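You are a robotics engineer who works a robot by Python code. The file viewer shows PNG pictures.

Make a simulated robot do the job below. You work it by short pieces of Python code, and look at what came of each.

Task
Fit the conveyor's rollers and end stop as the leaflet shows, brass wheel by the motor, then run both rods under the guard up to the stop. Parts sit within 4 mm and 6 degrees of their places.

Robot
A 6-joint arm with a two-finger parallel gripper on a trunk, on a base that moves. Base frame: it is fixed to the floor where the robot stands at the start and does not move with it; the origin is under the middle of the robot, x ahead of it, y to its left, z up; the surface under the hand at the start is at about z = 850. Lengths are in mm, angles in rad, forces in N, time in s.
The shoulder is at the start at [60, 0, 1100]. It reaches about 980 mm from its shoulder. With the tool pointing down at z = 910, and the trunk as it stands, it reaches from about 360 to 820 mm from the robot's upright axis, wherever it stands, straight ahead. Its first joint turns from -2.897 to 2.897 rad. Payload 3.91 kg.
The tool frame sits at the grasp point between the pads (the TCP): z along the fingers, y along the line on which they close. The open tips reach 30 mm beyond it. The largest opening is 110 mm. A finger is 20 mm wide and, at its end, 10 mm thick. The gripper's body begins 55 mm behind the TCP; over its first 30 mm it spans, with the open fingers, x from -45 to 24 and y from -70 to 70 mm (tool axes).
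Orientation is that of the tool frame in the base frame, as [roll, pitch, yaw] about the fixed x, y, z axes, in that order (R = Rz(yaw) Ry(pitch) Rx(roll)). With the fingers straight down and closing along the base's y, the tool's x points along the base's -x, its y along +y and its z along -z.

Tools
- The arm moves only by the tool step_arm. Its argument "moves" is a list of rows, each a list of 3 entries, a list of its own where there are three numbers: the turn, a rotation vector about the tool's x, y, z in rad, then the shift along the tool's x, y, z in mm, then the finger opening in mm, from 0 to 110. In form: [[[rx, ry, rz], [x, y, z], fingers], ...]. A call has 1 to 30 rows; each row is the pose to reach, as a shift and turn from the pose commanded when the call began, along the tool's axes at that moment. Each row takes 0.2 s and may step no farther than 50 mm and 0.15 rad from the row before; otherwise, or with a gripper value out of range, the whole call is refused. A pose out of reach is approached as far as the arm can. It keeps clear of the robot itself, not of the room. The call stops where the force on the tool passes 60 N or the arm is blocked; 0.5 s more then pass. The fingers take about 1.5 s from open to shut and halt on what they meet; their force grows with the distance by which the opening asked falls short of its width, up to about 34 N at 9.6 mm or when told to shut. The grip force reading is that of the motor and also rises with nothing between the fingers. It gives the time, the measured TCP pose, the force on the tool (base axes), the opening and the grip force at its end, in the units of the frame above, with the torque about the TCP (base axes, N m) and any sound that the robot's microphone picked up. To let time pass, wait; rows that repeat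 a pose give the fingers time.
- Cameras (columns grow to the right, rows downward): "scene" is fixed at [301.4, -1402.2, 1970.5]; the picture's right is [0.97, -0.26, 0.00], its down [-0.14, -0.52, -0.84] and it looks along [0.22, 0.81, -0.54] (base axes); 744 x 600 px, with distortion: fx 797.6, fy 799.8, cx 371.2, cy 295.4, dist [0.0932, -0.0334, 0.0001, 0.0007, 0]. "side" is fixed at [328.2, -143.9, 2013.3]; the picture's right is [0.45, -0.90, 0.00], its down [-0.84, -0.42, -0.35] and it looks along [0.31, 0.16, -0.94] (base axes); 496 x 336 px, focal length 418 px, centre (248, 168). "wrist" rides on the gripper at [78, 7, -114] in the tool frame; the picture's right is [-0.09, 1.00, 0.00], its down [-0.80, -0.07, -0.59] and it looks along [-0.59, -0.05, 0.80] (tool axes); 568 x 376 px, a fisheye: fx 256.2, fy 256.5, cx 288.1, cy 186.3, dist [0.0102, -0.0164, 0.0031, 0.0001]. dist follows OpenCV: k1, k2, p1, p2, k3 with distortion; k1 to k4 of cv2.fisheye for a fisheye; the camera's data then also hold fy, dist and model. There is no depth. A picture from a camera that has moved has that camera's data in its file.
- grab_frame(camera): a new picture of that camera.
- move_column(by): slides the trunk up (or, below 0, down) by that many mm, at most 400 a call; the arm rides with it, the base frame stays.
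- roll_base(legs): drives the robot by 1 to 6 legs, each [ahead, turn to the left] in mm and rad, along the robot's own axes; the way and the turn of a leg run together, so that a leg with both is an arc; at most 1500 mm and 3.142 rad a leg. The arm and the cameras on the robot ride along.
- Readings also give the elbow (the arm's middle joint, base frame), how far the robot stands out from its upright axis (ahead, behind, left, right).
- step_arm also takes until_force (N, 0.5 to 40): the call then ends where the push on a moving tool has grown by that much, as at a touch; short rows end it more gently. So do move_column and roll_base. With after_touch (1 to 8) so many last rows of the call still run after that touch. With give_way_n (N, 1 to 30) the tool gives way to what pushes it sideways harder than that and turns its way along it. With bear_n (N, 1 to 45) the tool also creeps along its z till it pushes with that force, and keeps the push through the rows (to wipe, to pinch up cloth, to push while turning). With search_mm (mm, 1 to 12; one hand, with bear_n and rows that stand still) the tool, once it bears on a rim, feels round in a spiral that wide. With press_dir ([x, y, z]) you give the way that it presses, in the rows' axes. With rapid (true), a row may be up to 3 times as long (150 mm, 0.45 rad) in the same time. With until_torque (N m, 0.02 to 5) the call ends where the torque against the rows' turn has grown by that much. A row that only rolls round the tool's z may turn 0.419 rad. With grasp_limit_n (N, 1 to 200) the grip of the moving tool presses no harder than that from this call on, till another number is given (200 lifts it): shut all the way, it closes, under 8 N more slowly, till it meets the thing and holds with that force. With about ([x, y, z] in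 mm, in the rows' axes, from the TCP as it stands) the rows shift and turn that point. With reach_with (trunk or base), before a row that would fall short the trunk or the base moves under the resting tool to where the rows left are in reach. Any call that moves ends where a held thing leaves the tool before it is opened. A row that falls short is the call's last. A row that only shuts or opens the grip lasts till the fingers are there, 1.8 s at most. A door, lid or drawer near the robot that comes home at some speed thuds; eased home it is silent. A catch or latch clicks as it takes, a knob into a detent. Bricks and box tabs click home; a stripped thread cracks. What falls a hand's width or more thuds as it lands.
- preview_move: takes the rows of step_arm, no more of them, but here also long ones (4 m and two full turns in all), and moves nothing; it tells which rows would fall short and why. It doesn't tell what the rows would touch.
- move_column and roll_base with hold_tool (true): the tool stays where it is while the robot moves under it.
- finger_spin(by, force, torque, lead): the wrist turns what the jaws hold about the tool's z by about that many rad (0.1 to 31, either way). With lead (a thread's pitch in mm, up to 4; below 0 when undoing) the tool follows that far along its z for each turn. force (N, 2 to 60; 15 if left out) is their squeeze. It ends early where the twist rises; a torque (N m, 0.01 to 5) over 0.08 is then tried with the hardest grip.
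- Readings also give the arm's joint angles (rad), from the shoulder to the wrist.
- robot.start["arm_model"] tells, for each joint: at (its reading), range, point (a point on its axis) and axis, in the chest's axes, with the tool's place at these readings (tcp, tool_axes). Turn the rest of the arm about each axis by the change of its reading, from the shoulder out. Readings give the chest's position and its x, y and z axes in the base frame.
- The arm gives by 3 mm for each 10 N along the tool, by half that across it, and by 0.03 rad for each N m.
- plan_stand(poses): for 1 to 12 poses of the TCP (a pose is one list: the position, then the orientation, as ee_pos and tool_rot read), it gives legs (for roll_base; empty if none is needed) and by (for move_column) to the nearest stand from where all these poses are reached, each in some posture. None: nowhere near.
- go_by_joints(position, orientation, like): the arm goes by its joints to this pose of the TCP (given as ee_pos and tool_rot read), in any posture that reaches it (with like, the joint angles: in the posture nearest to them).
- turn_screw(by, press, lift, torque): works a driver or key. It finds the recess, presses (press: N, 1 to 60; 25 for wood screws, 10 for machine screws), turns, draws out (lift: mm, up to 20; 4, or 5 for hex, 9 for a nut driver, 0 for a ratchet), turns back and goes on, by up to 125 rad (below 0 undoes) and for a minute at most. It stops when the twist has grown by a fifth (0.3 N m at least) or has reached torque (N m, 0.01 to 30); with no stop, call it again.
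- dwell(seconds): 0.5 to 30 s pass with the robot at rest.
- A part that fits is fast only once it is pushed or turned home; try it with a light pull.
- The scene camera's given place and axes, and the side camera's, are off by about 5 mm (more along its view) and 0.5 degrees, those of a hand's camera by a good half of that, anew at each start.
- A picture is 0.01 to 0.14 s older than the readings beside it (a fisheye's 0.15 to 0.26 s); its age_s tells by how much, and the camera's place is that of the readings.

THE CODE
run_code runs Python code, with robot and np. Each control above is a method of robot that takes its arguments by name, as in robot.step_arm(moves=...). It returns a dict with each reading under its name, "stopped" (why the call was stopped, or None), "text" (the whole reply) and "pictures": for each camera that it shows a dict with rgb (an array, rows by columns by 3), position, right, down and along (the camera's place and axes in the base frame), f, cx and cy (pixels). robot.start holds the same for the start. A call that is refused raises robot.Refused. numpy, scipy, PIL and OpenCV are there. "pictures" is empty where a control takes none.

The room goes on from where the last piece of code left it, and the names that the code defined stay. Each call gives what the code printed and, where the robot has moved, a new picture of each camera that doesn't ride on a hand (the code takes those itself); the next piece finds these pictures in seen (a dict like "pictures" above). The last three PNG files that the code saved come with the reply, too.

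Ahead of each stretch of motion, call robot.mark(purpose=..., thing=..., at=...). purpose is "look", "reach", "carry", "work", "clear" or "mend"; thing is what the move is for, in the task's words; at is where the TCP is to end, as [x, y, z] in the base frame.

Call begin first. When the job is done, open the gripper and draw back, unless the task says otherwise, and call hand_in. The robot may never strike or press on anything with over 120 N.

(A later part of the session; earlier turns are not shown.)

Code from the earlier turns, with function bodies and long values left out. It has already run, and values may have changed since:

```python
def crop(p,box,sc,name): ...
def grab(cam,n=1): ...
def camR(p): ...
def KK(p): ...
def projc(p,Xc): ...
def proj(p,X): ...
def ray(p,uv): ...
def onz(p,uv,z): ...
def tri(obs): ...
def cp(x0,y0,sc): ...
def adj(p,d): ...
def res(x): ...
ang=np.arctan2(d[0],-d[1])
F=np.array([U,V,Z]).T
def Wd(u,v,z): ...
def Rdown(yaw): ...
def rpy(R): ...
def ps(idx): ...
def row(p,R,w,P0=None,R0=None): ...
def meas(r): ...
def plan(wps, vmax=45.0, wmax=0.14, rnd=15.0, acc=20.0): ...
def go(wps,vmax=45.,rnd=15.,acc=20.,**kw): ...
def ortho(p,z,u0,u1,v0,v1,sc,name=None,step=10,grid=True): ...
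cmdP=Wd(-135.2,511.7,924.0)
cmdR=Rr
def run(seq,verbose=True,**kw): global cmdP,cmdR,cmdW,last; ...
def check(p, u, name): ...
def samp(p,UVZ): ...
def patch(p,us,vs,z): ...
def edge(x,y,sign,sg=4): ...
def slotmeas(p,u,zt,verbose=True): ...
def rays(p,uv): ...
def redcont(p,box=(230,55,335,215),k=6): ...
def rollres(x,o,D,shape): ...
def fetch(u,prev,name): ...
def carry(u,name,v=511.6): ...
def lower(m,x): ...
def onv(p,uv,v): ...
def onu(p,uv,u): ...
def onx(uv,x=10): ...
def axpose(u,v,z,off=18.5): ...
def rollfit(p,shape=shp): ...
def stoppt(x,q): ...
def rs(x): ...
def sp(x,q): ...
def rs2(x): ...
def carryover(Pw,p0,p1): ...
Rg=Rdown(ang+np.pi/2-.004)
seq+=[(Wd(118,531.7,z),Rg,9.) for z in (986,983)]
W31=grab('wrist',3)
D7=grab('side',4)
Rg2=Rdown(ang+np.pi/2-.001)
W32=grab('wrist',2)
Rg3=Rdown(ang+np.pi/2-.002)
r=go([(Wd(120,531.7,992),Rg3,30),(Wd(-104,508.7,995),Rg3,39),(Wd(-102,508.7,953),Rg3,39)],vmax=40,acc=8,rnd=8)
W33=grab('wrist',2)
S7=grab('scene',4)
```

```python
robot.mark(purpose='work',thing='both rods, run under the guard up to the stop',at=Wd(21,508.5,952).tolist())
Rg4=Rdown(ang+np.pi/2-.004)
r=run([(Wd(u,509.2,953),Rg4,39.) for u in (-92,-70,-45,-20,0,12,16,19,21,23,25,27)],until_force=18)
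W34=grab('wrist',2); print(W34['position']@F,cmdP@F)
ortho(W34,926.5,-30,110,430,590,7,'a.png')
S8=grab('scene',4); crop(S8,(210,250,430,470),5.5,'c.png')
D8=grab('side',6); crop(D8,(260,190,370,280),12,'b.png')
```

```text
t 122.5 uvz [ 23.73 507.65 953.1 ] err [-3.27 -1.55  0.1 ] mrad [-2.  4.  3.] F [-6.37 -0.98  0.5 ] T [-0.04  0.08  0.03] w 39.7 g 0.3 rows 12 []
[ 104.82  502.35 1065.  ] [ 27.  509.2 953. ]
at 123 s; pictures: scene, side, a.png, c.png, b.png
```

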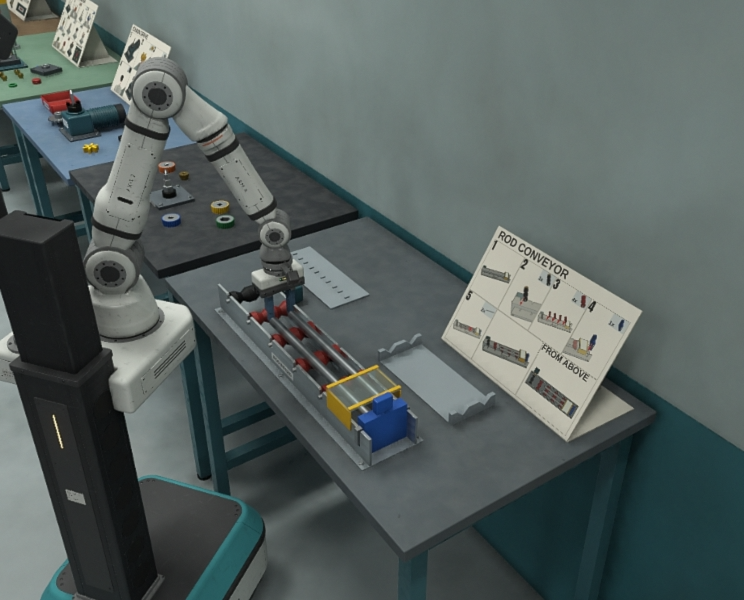

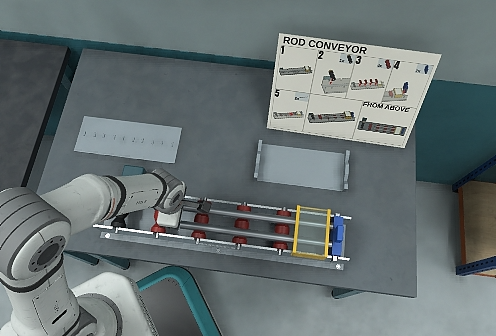

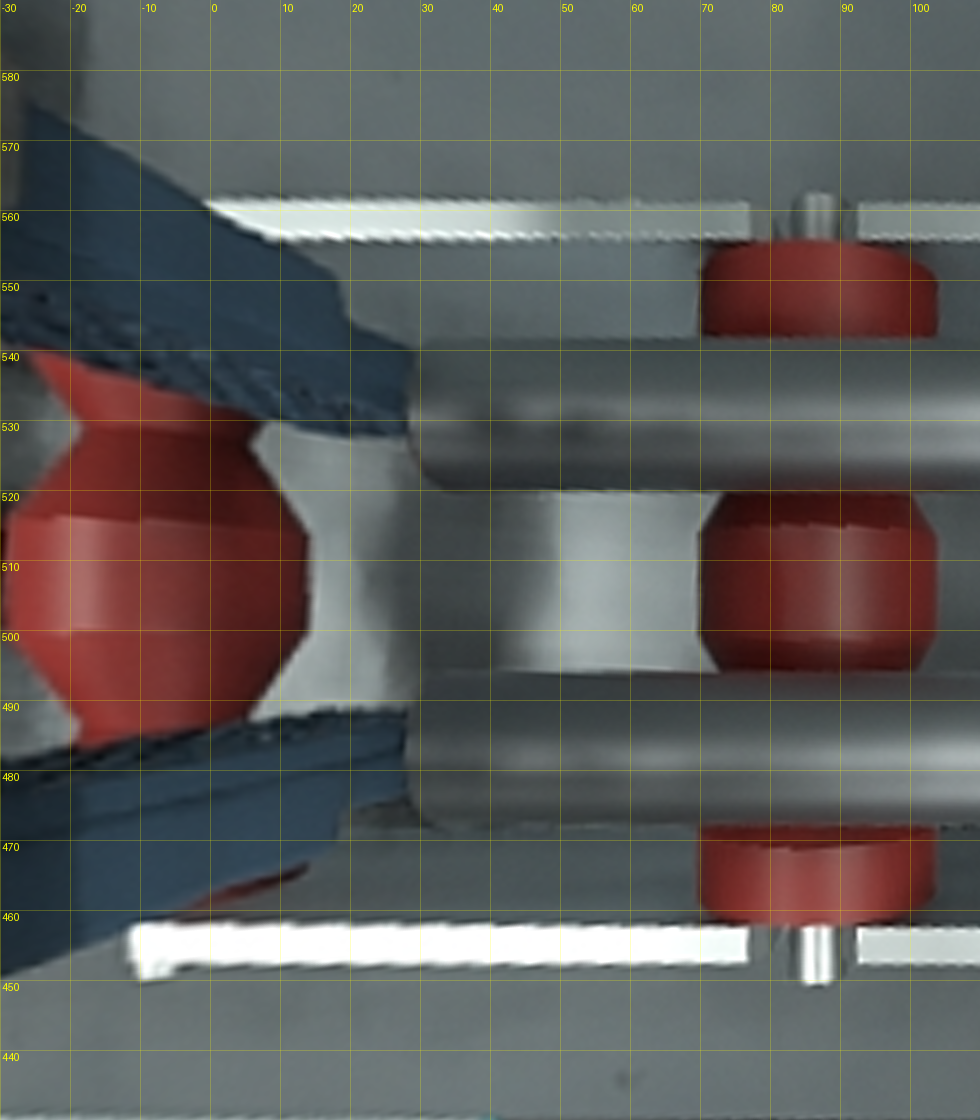

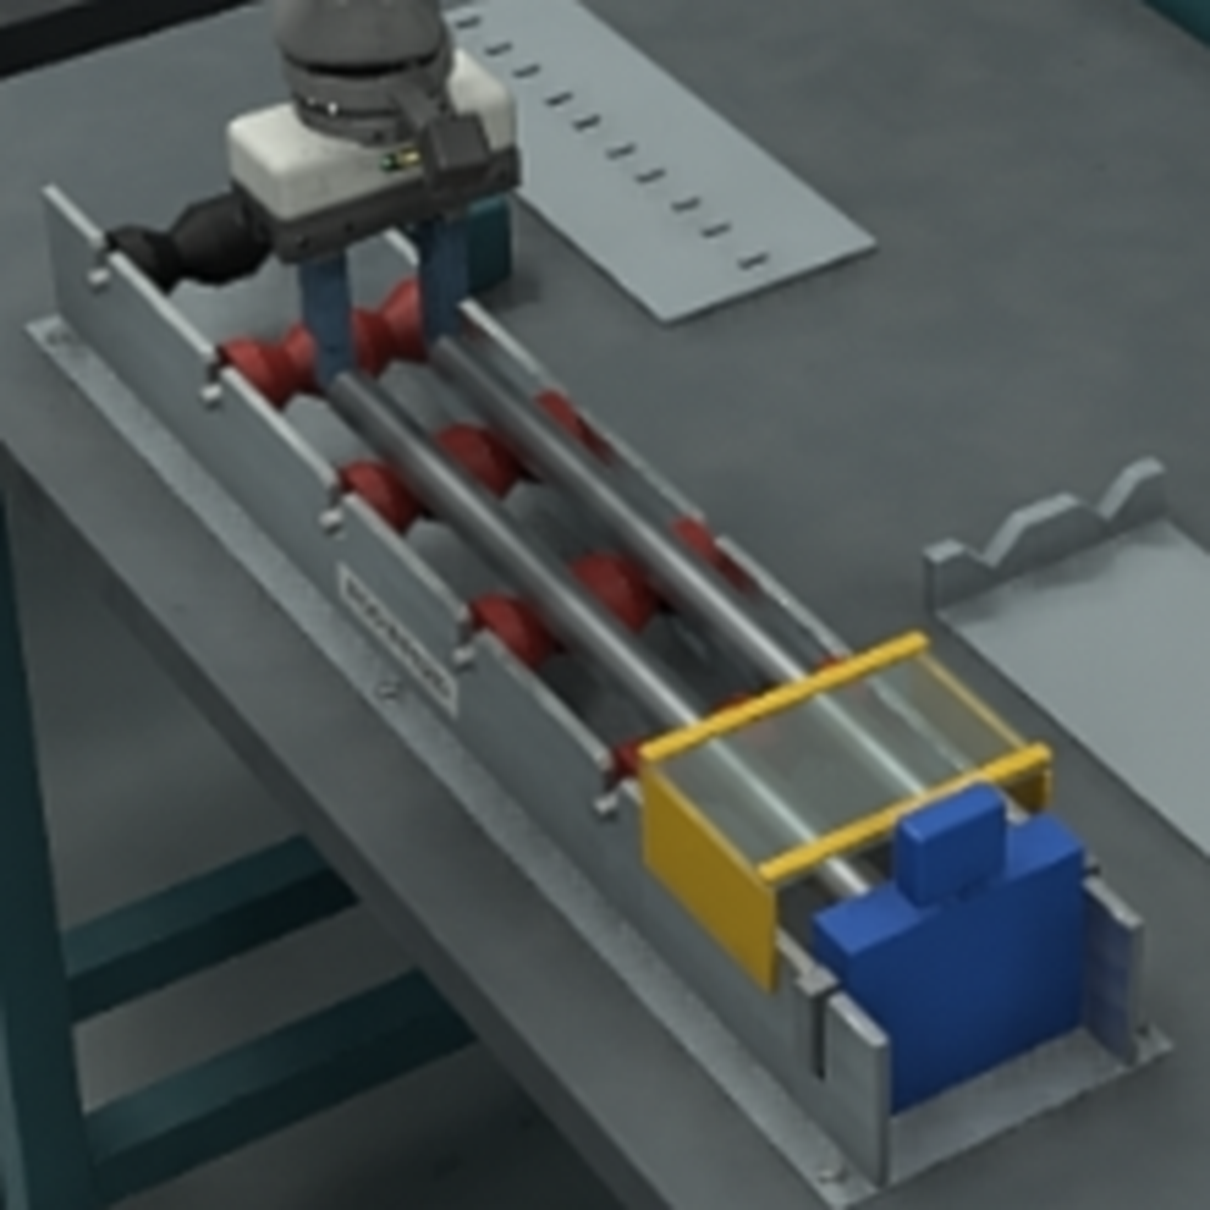

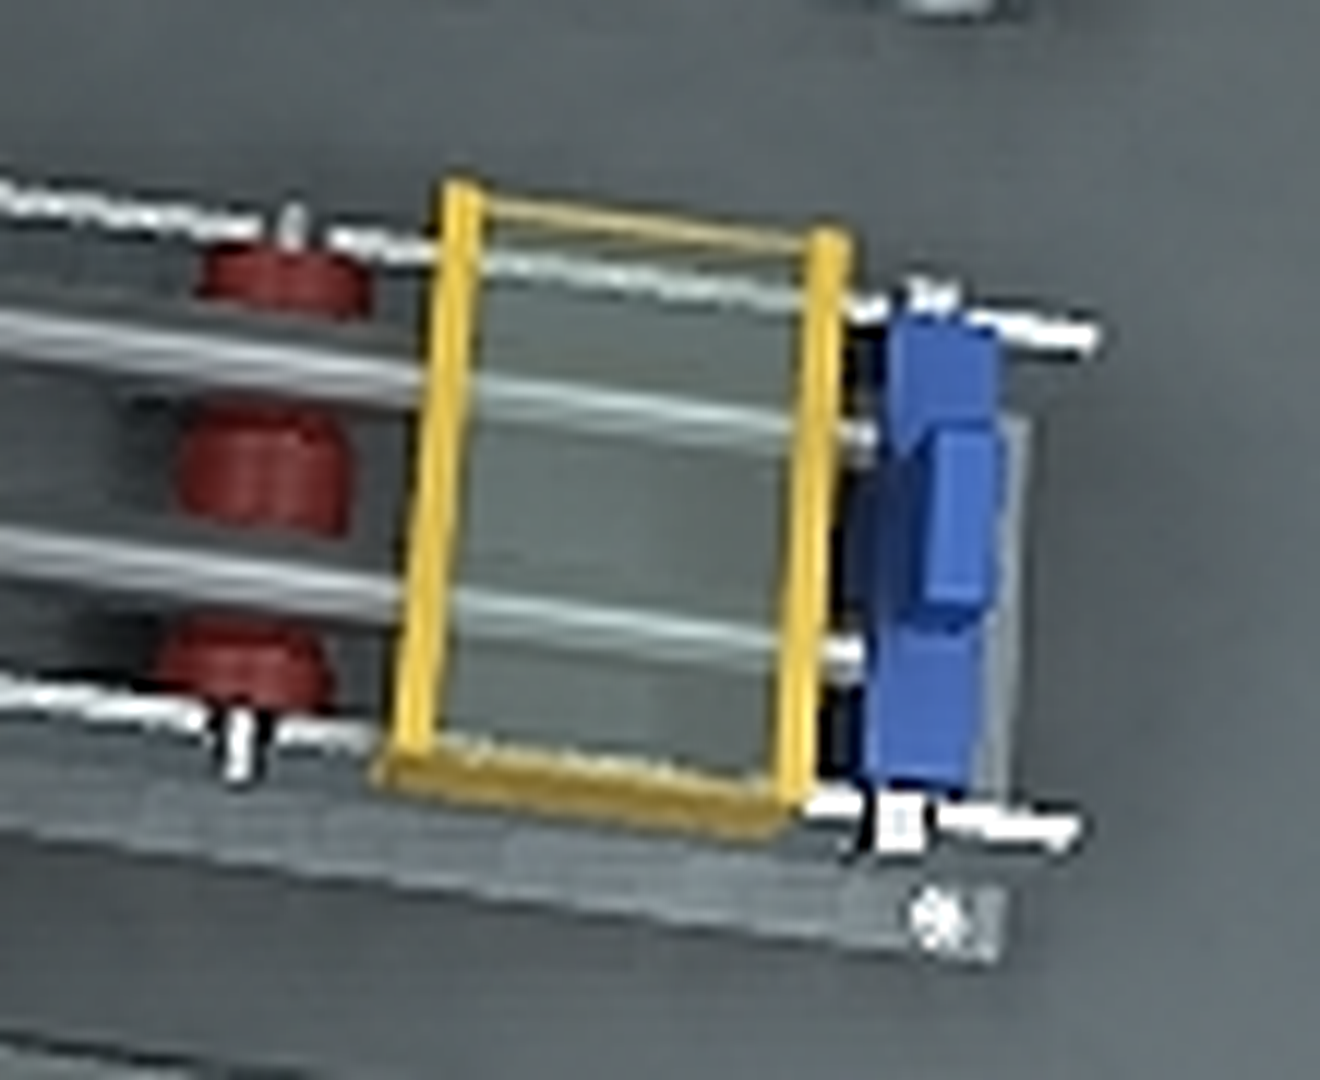

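```python
r=run([(Wd(u,509.2,953),Rg4,39.) for u in (28.5,30,31)],until_force=10)
W35=grab('wrist',2); print(W35['position']@F,cmdP@F)
ortho(W35,926.5,-30,110,430,590,7,'a.png')
D9=grab('side',6); crop(D9,(260,190,370,280),12,'b.png')
```

```text
t 123.8 uvz [ 23.85 507.71 953.1 ] err [-0.   -1.49  0.1 ] mrad [-2.  8.  6.] F [-5.79 -0.54  1.3 ] T [-0.01  0.11  0.06] w 39.7 g 0.5 rows 3 ["stopped in row 3: the force on the tool changed by as much as was asked; the commanded pose now lies on the row's line, as far along as the tool got"]
[ 103.65  502.65 1066.4 ] [ 23.85 509.2  953.  ]
at 124 s; pictures: scene, side, a.png, b.png
```

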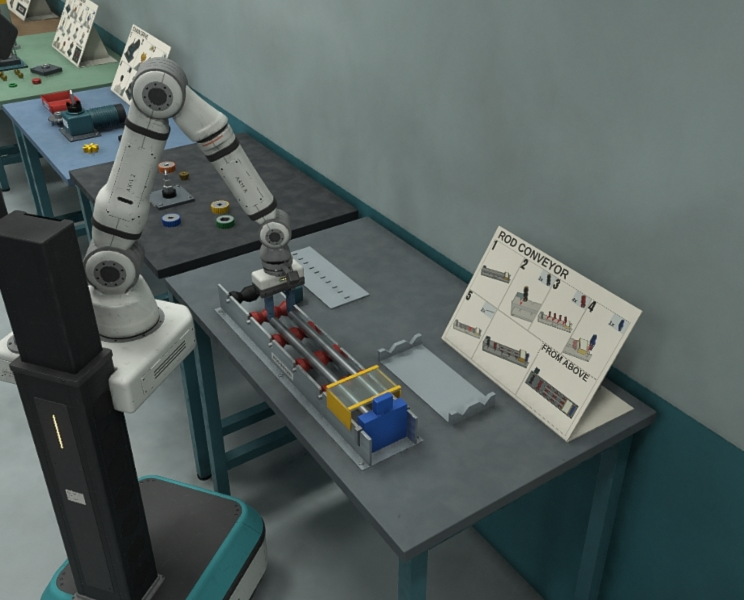

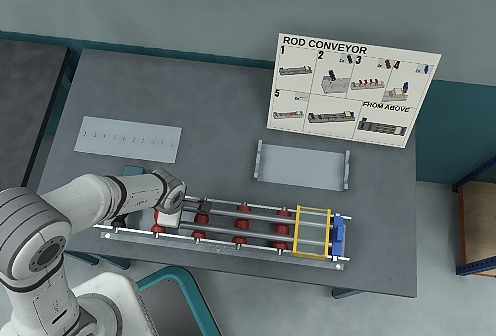

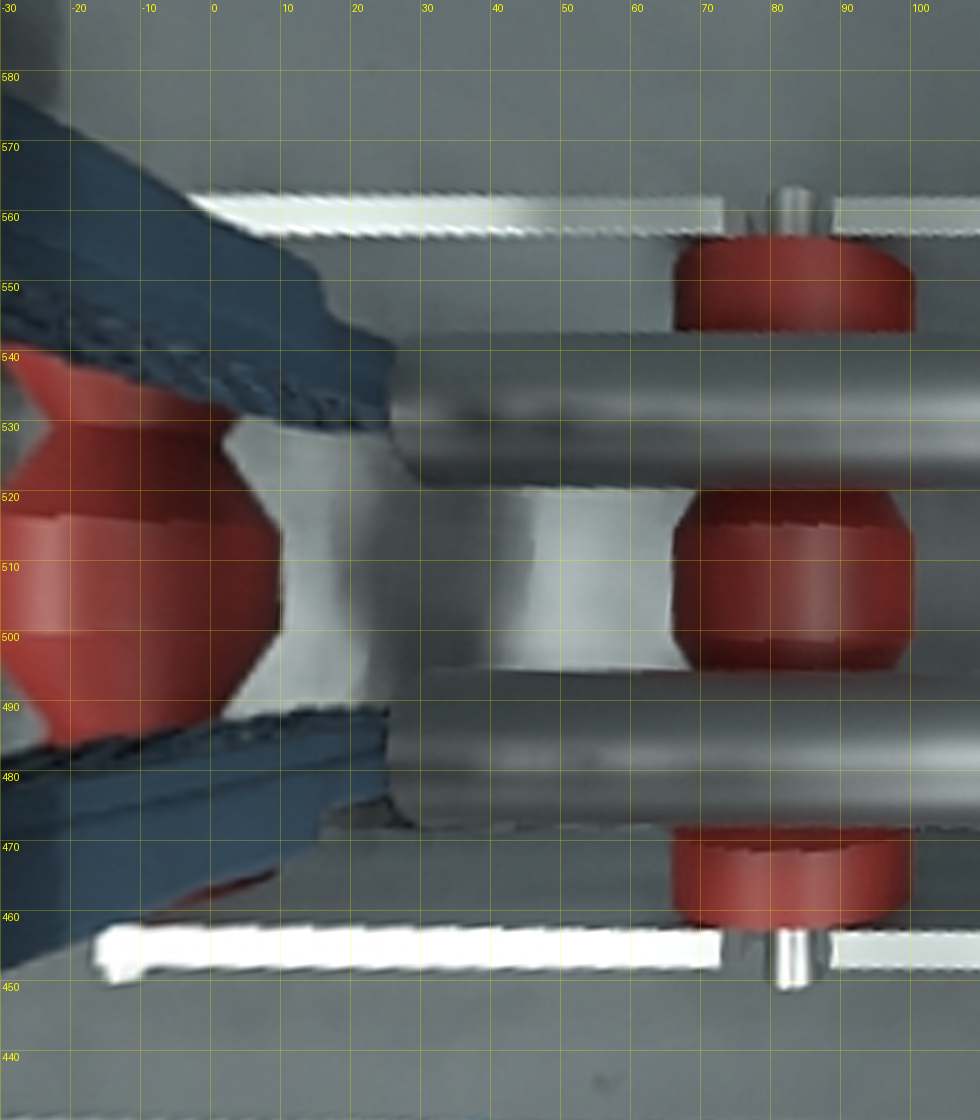

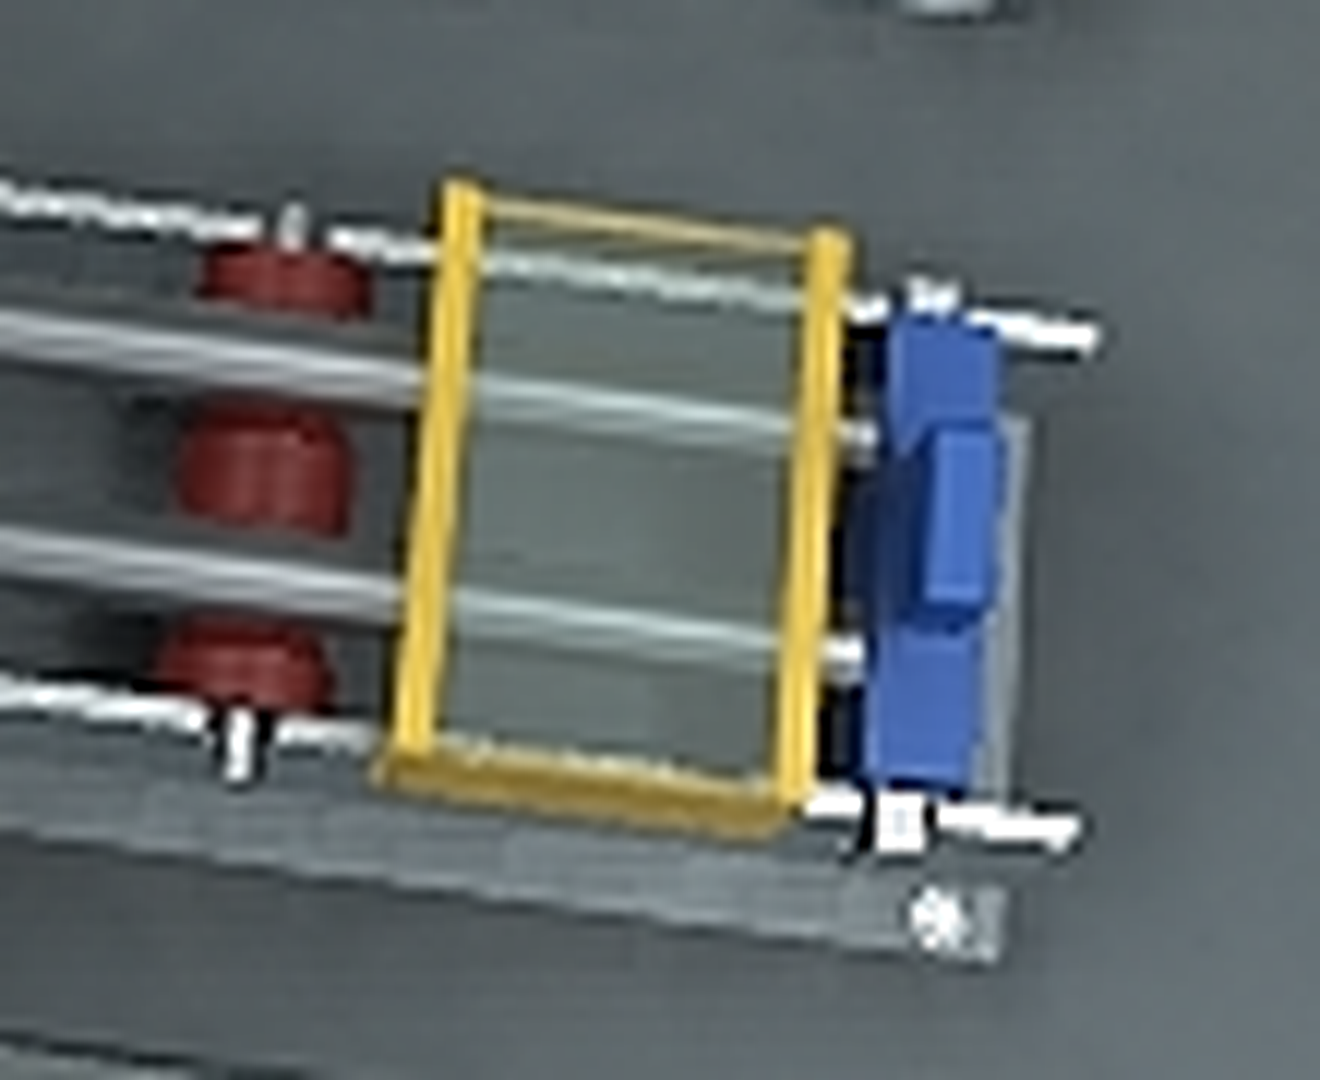

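```python
robot.mark(purpose='clear',thing='both rods',at=Wd(0,500,1110).tolist())
r=go([(Wd(11,509.2,959),Rg4,39),(Wd(7,509.2,1000),Rg4,39),(Wd(0,500,1110),Rg4,90)],vmax=40,acc=10,rnd=4)
W36=grab('wrist',3); print(W36['position']@F)
ortho(W36,926.5,-190,110,430,610,5,'a.png')
S9=grab('scene',6); crop(S9,(200,240,440,480),5.5,'c.png')
D10=grab('side',6); crop(D10,(90,150,370,290),5.5,'b.png')
print('change at stop',np.abs(D10['rgb'][205:265,295:355].astype(float)-D9['rgb'][205:265,295:355]).max())
```

```text
t 126.2 uvz [   3.12  499.41 1109.7 ] err [ 3.12 -0.59 -0.3 ] mrad [-7.  0. -3.] F [ 0.44 -0.26  0.9 ] T [ 0.02 -0.03 -0.01] w 90.3 g 0.1 rows 8 []
[  82.32  494.13 1224.3 ]
change at stop 38.0
at 126 s; pictures: scene, side, a.png, c.png, b.png
```

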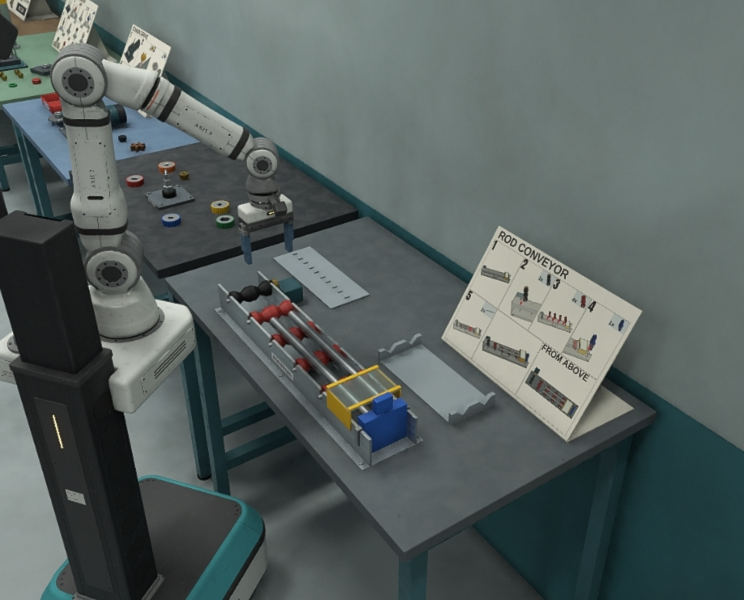

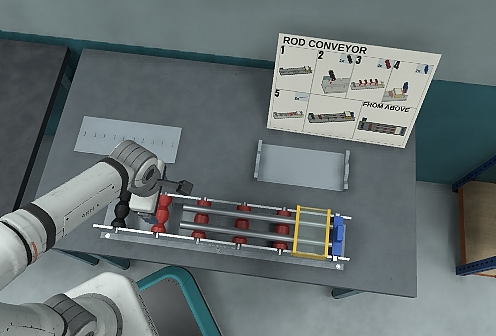

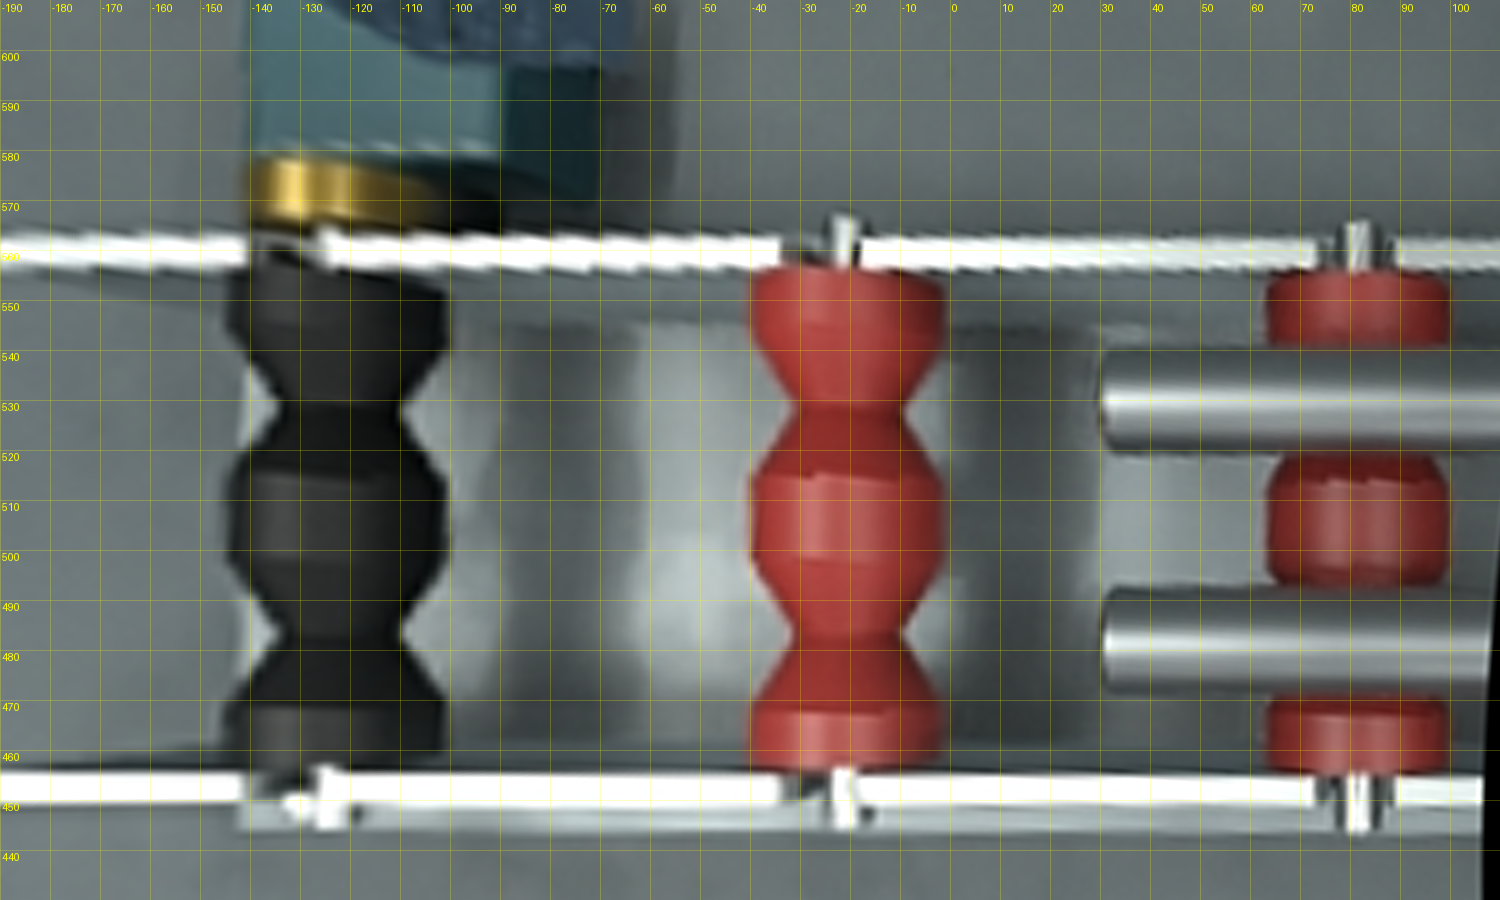

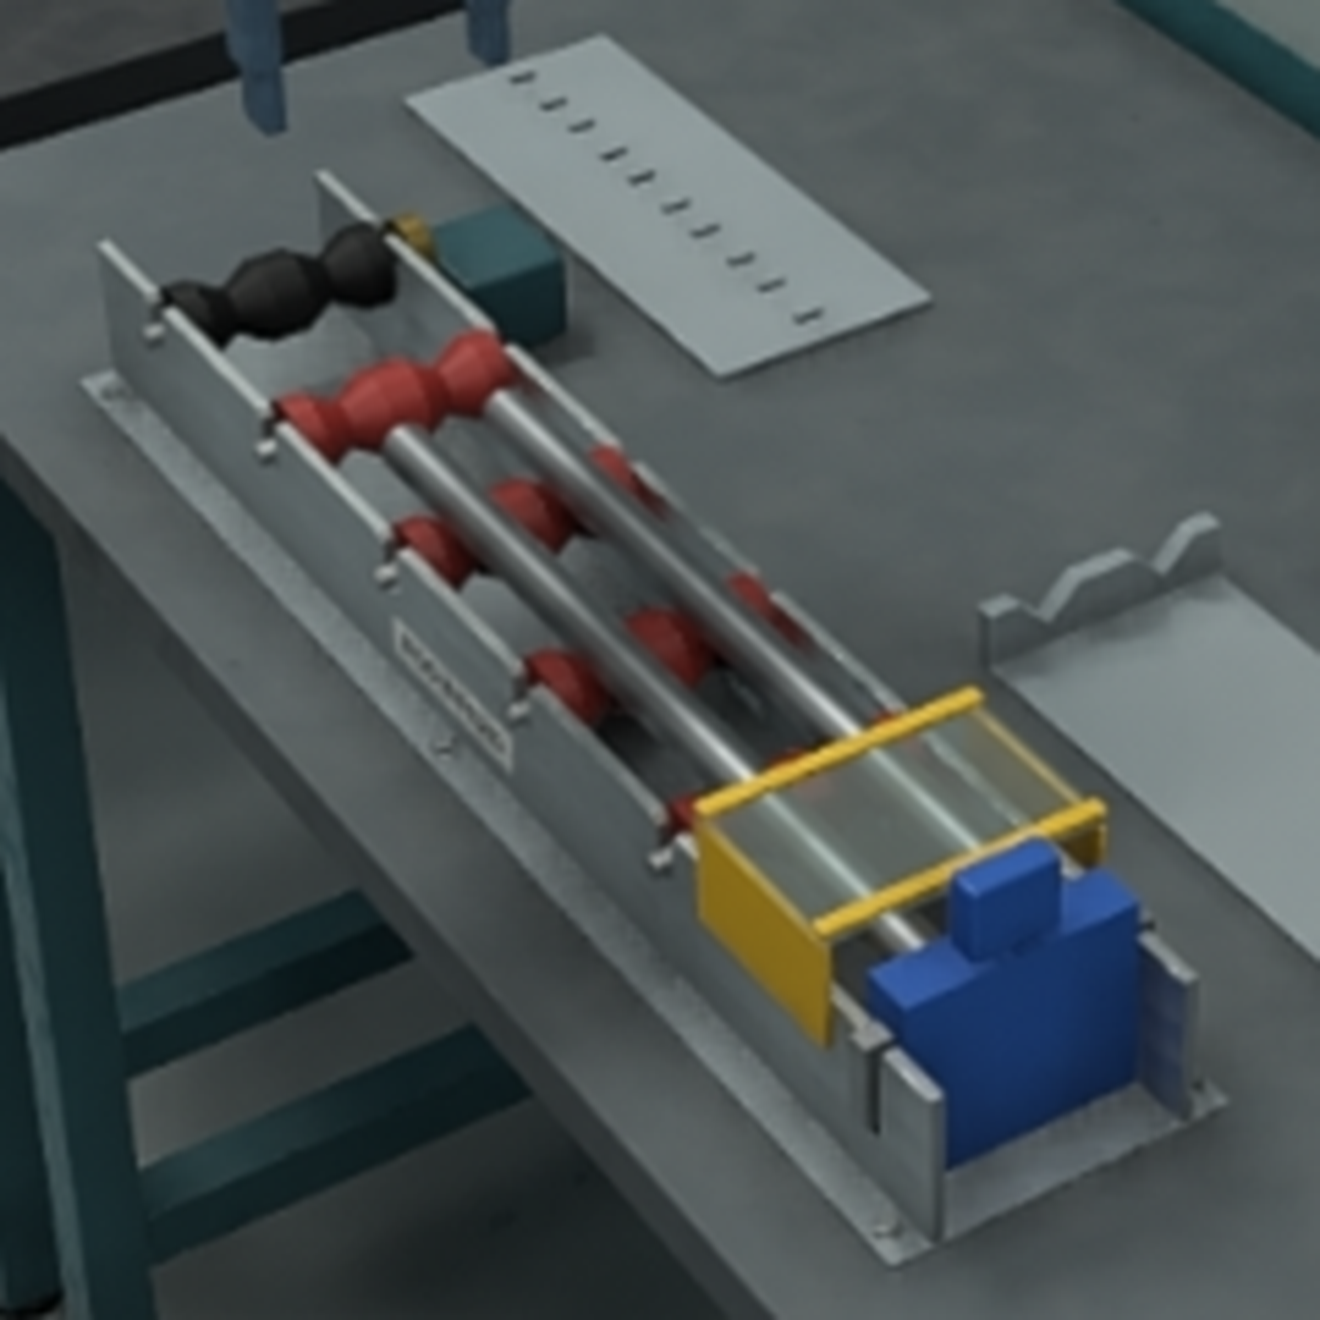

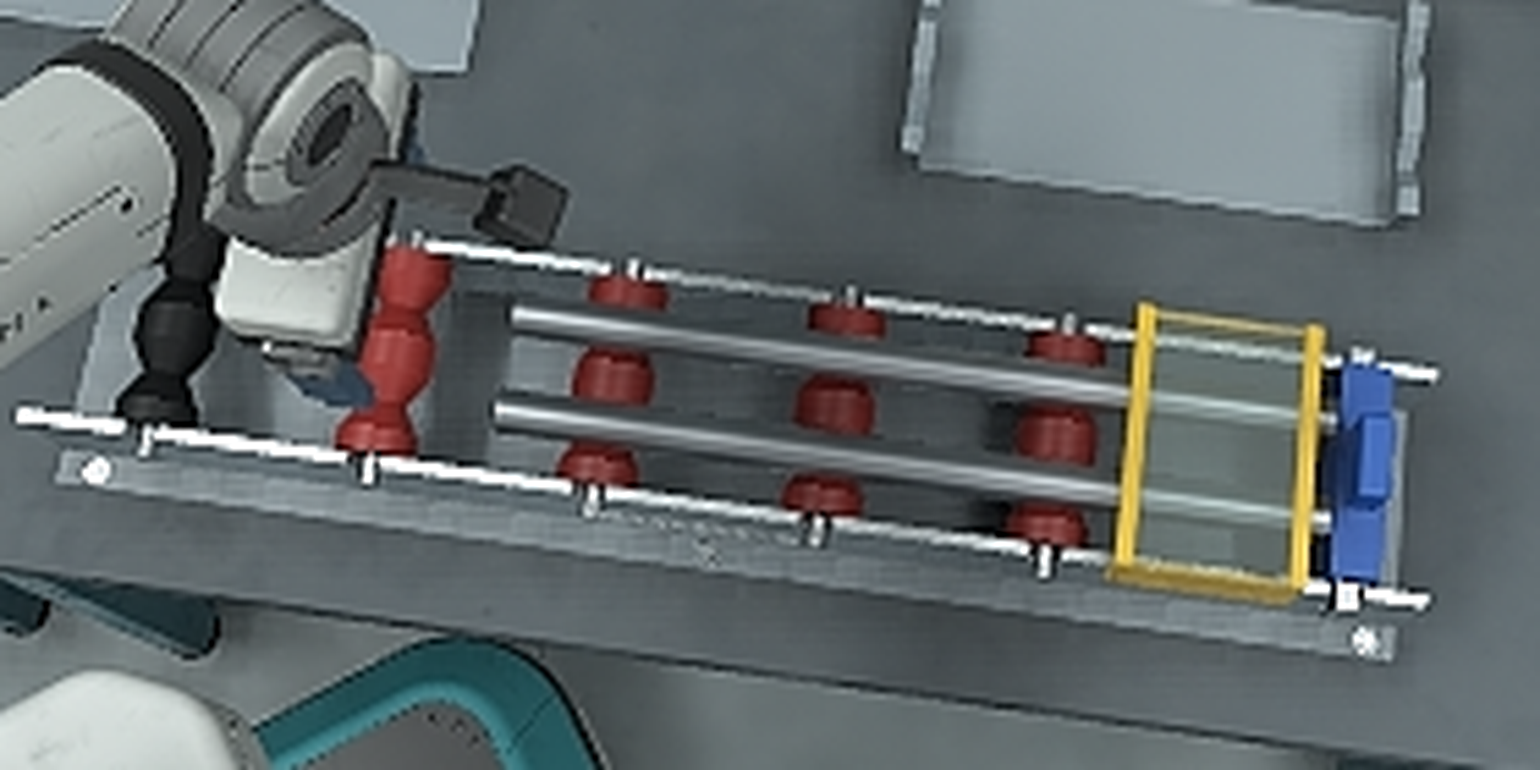

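Request:
hand_in()

```text
Handed in.
```

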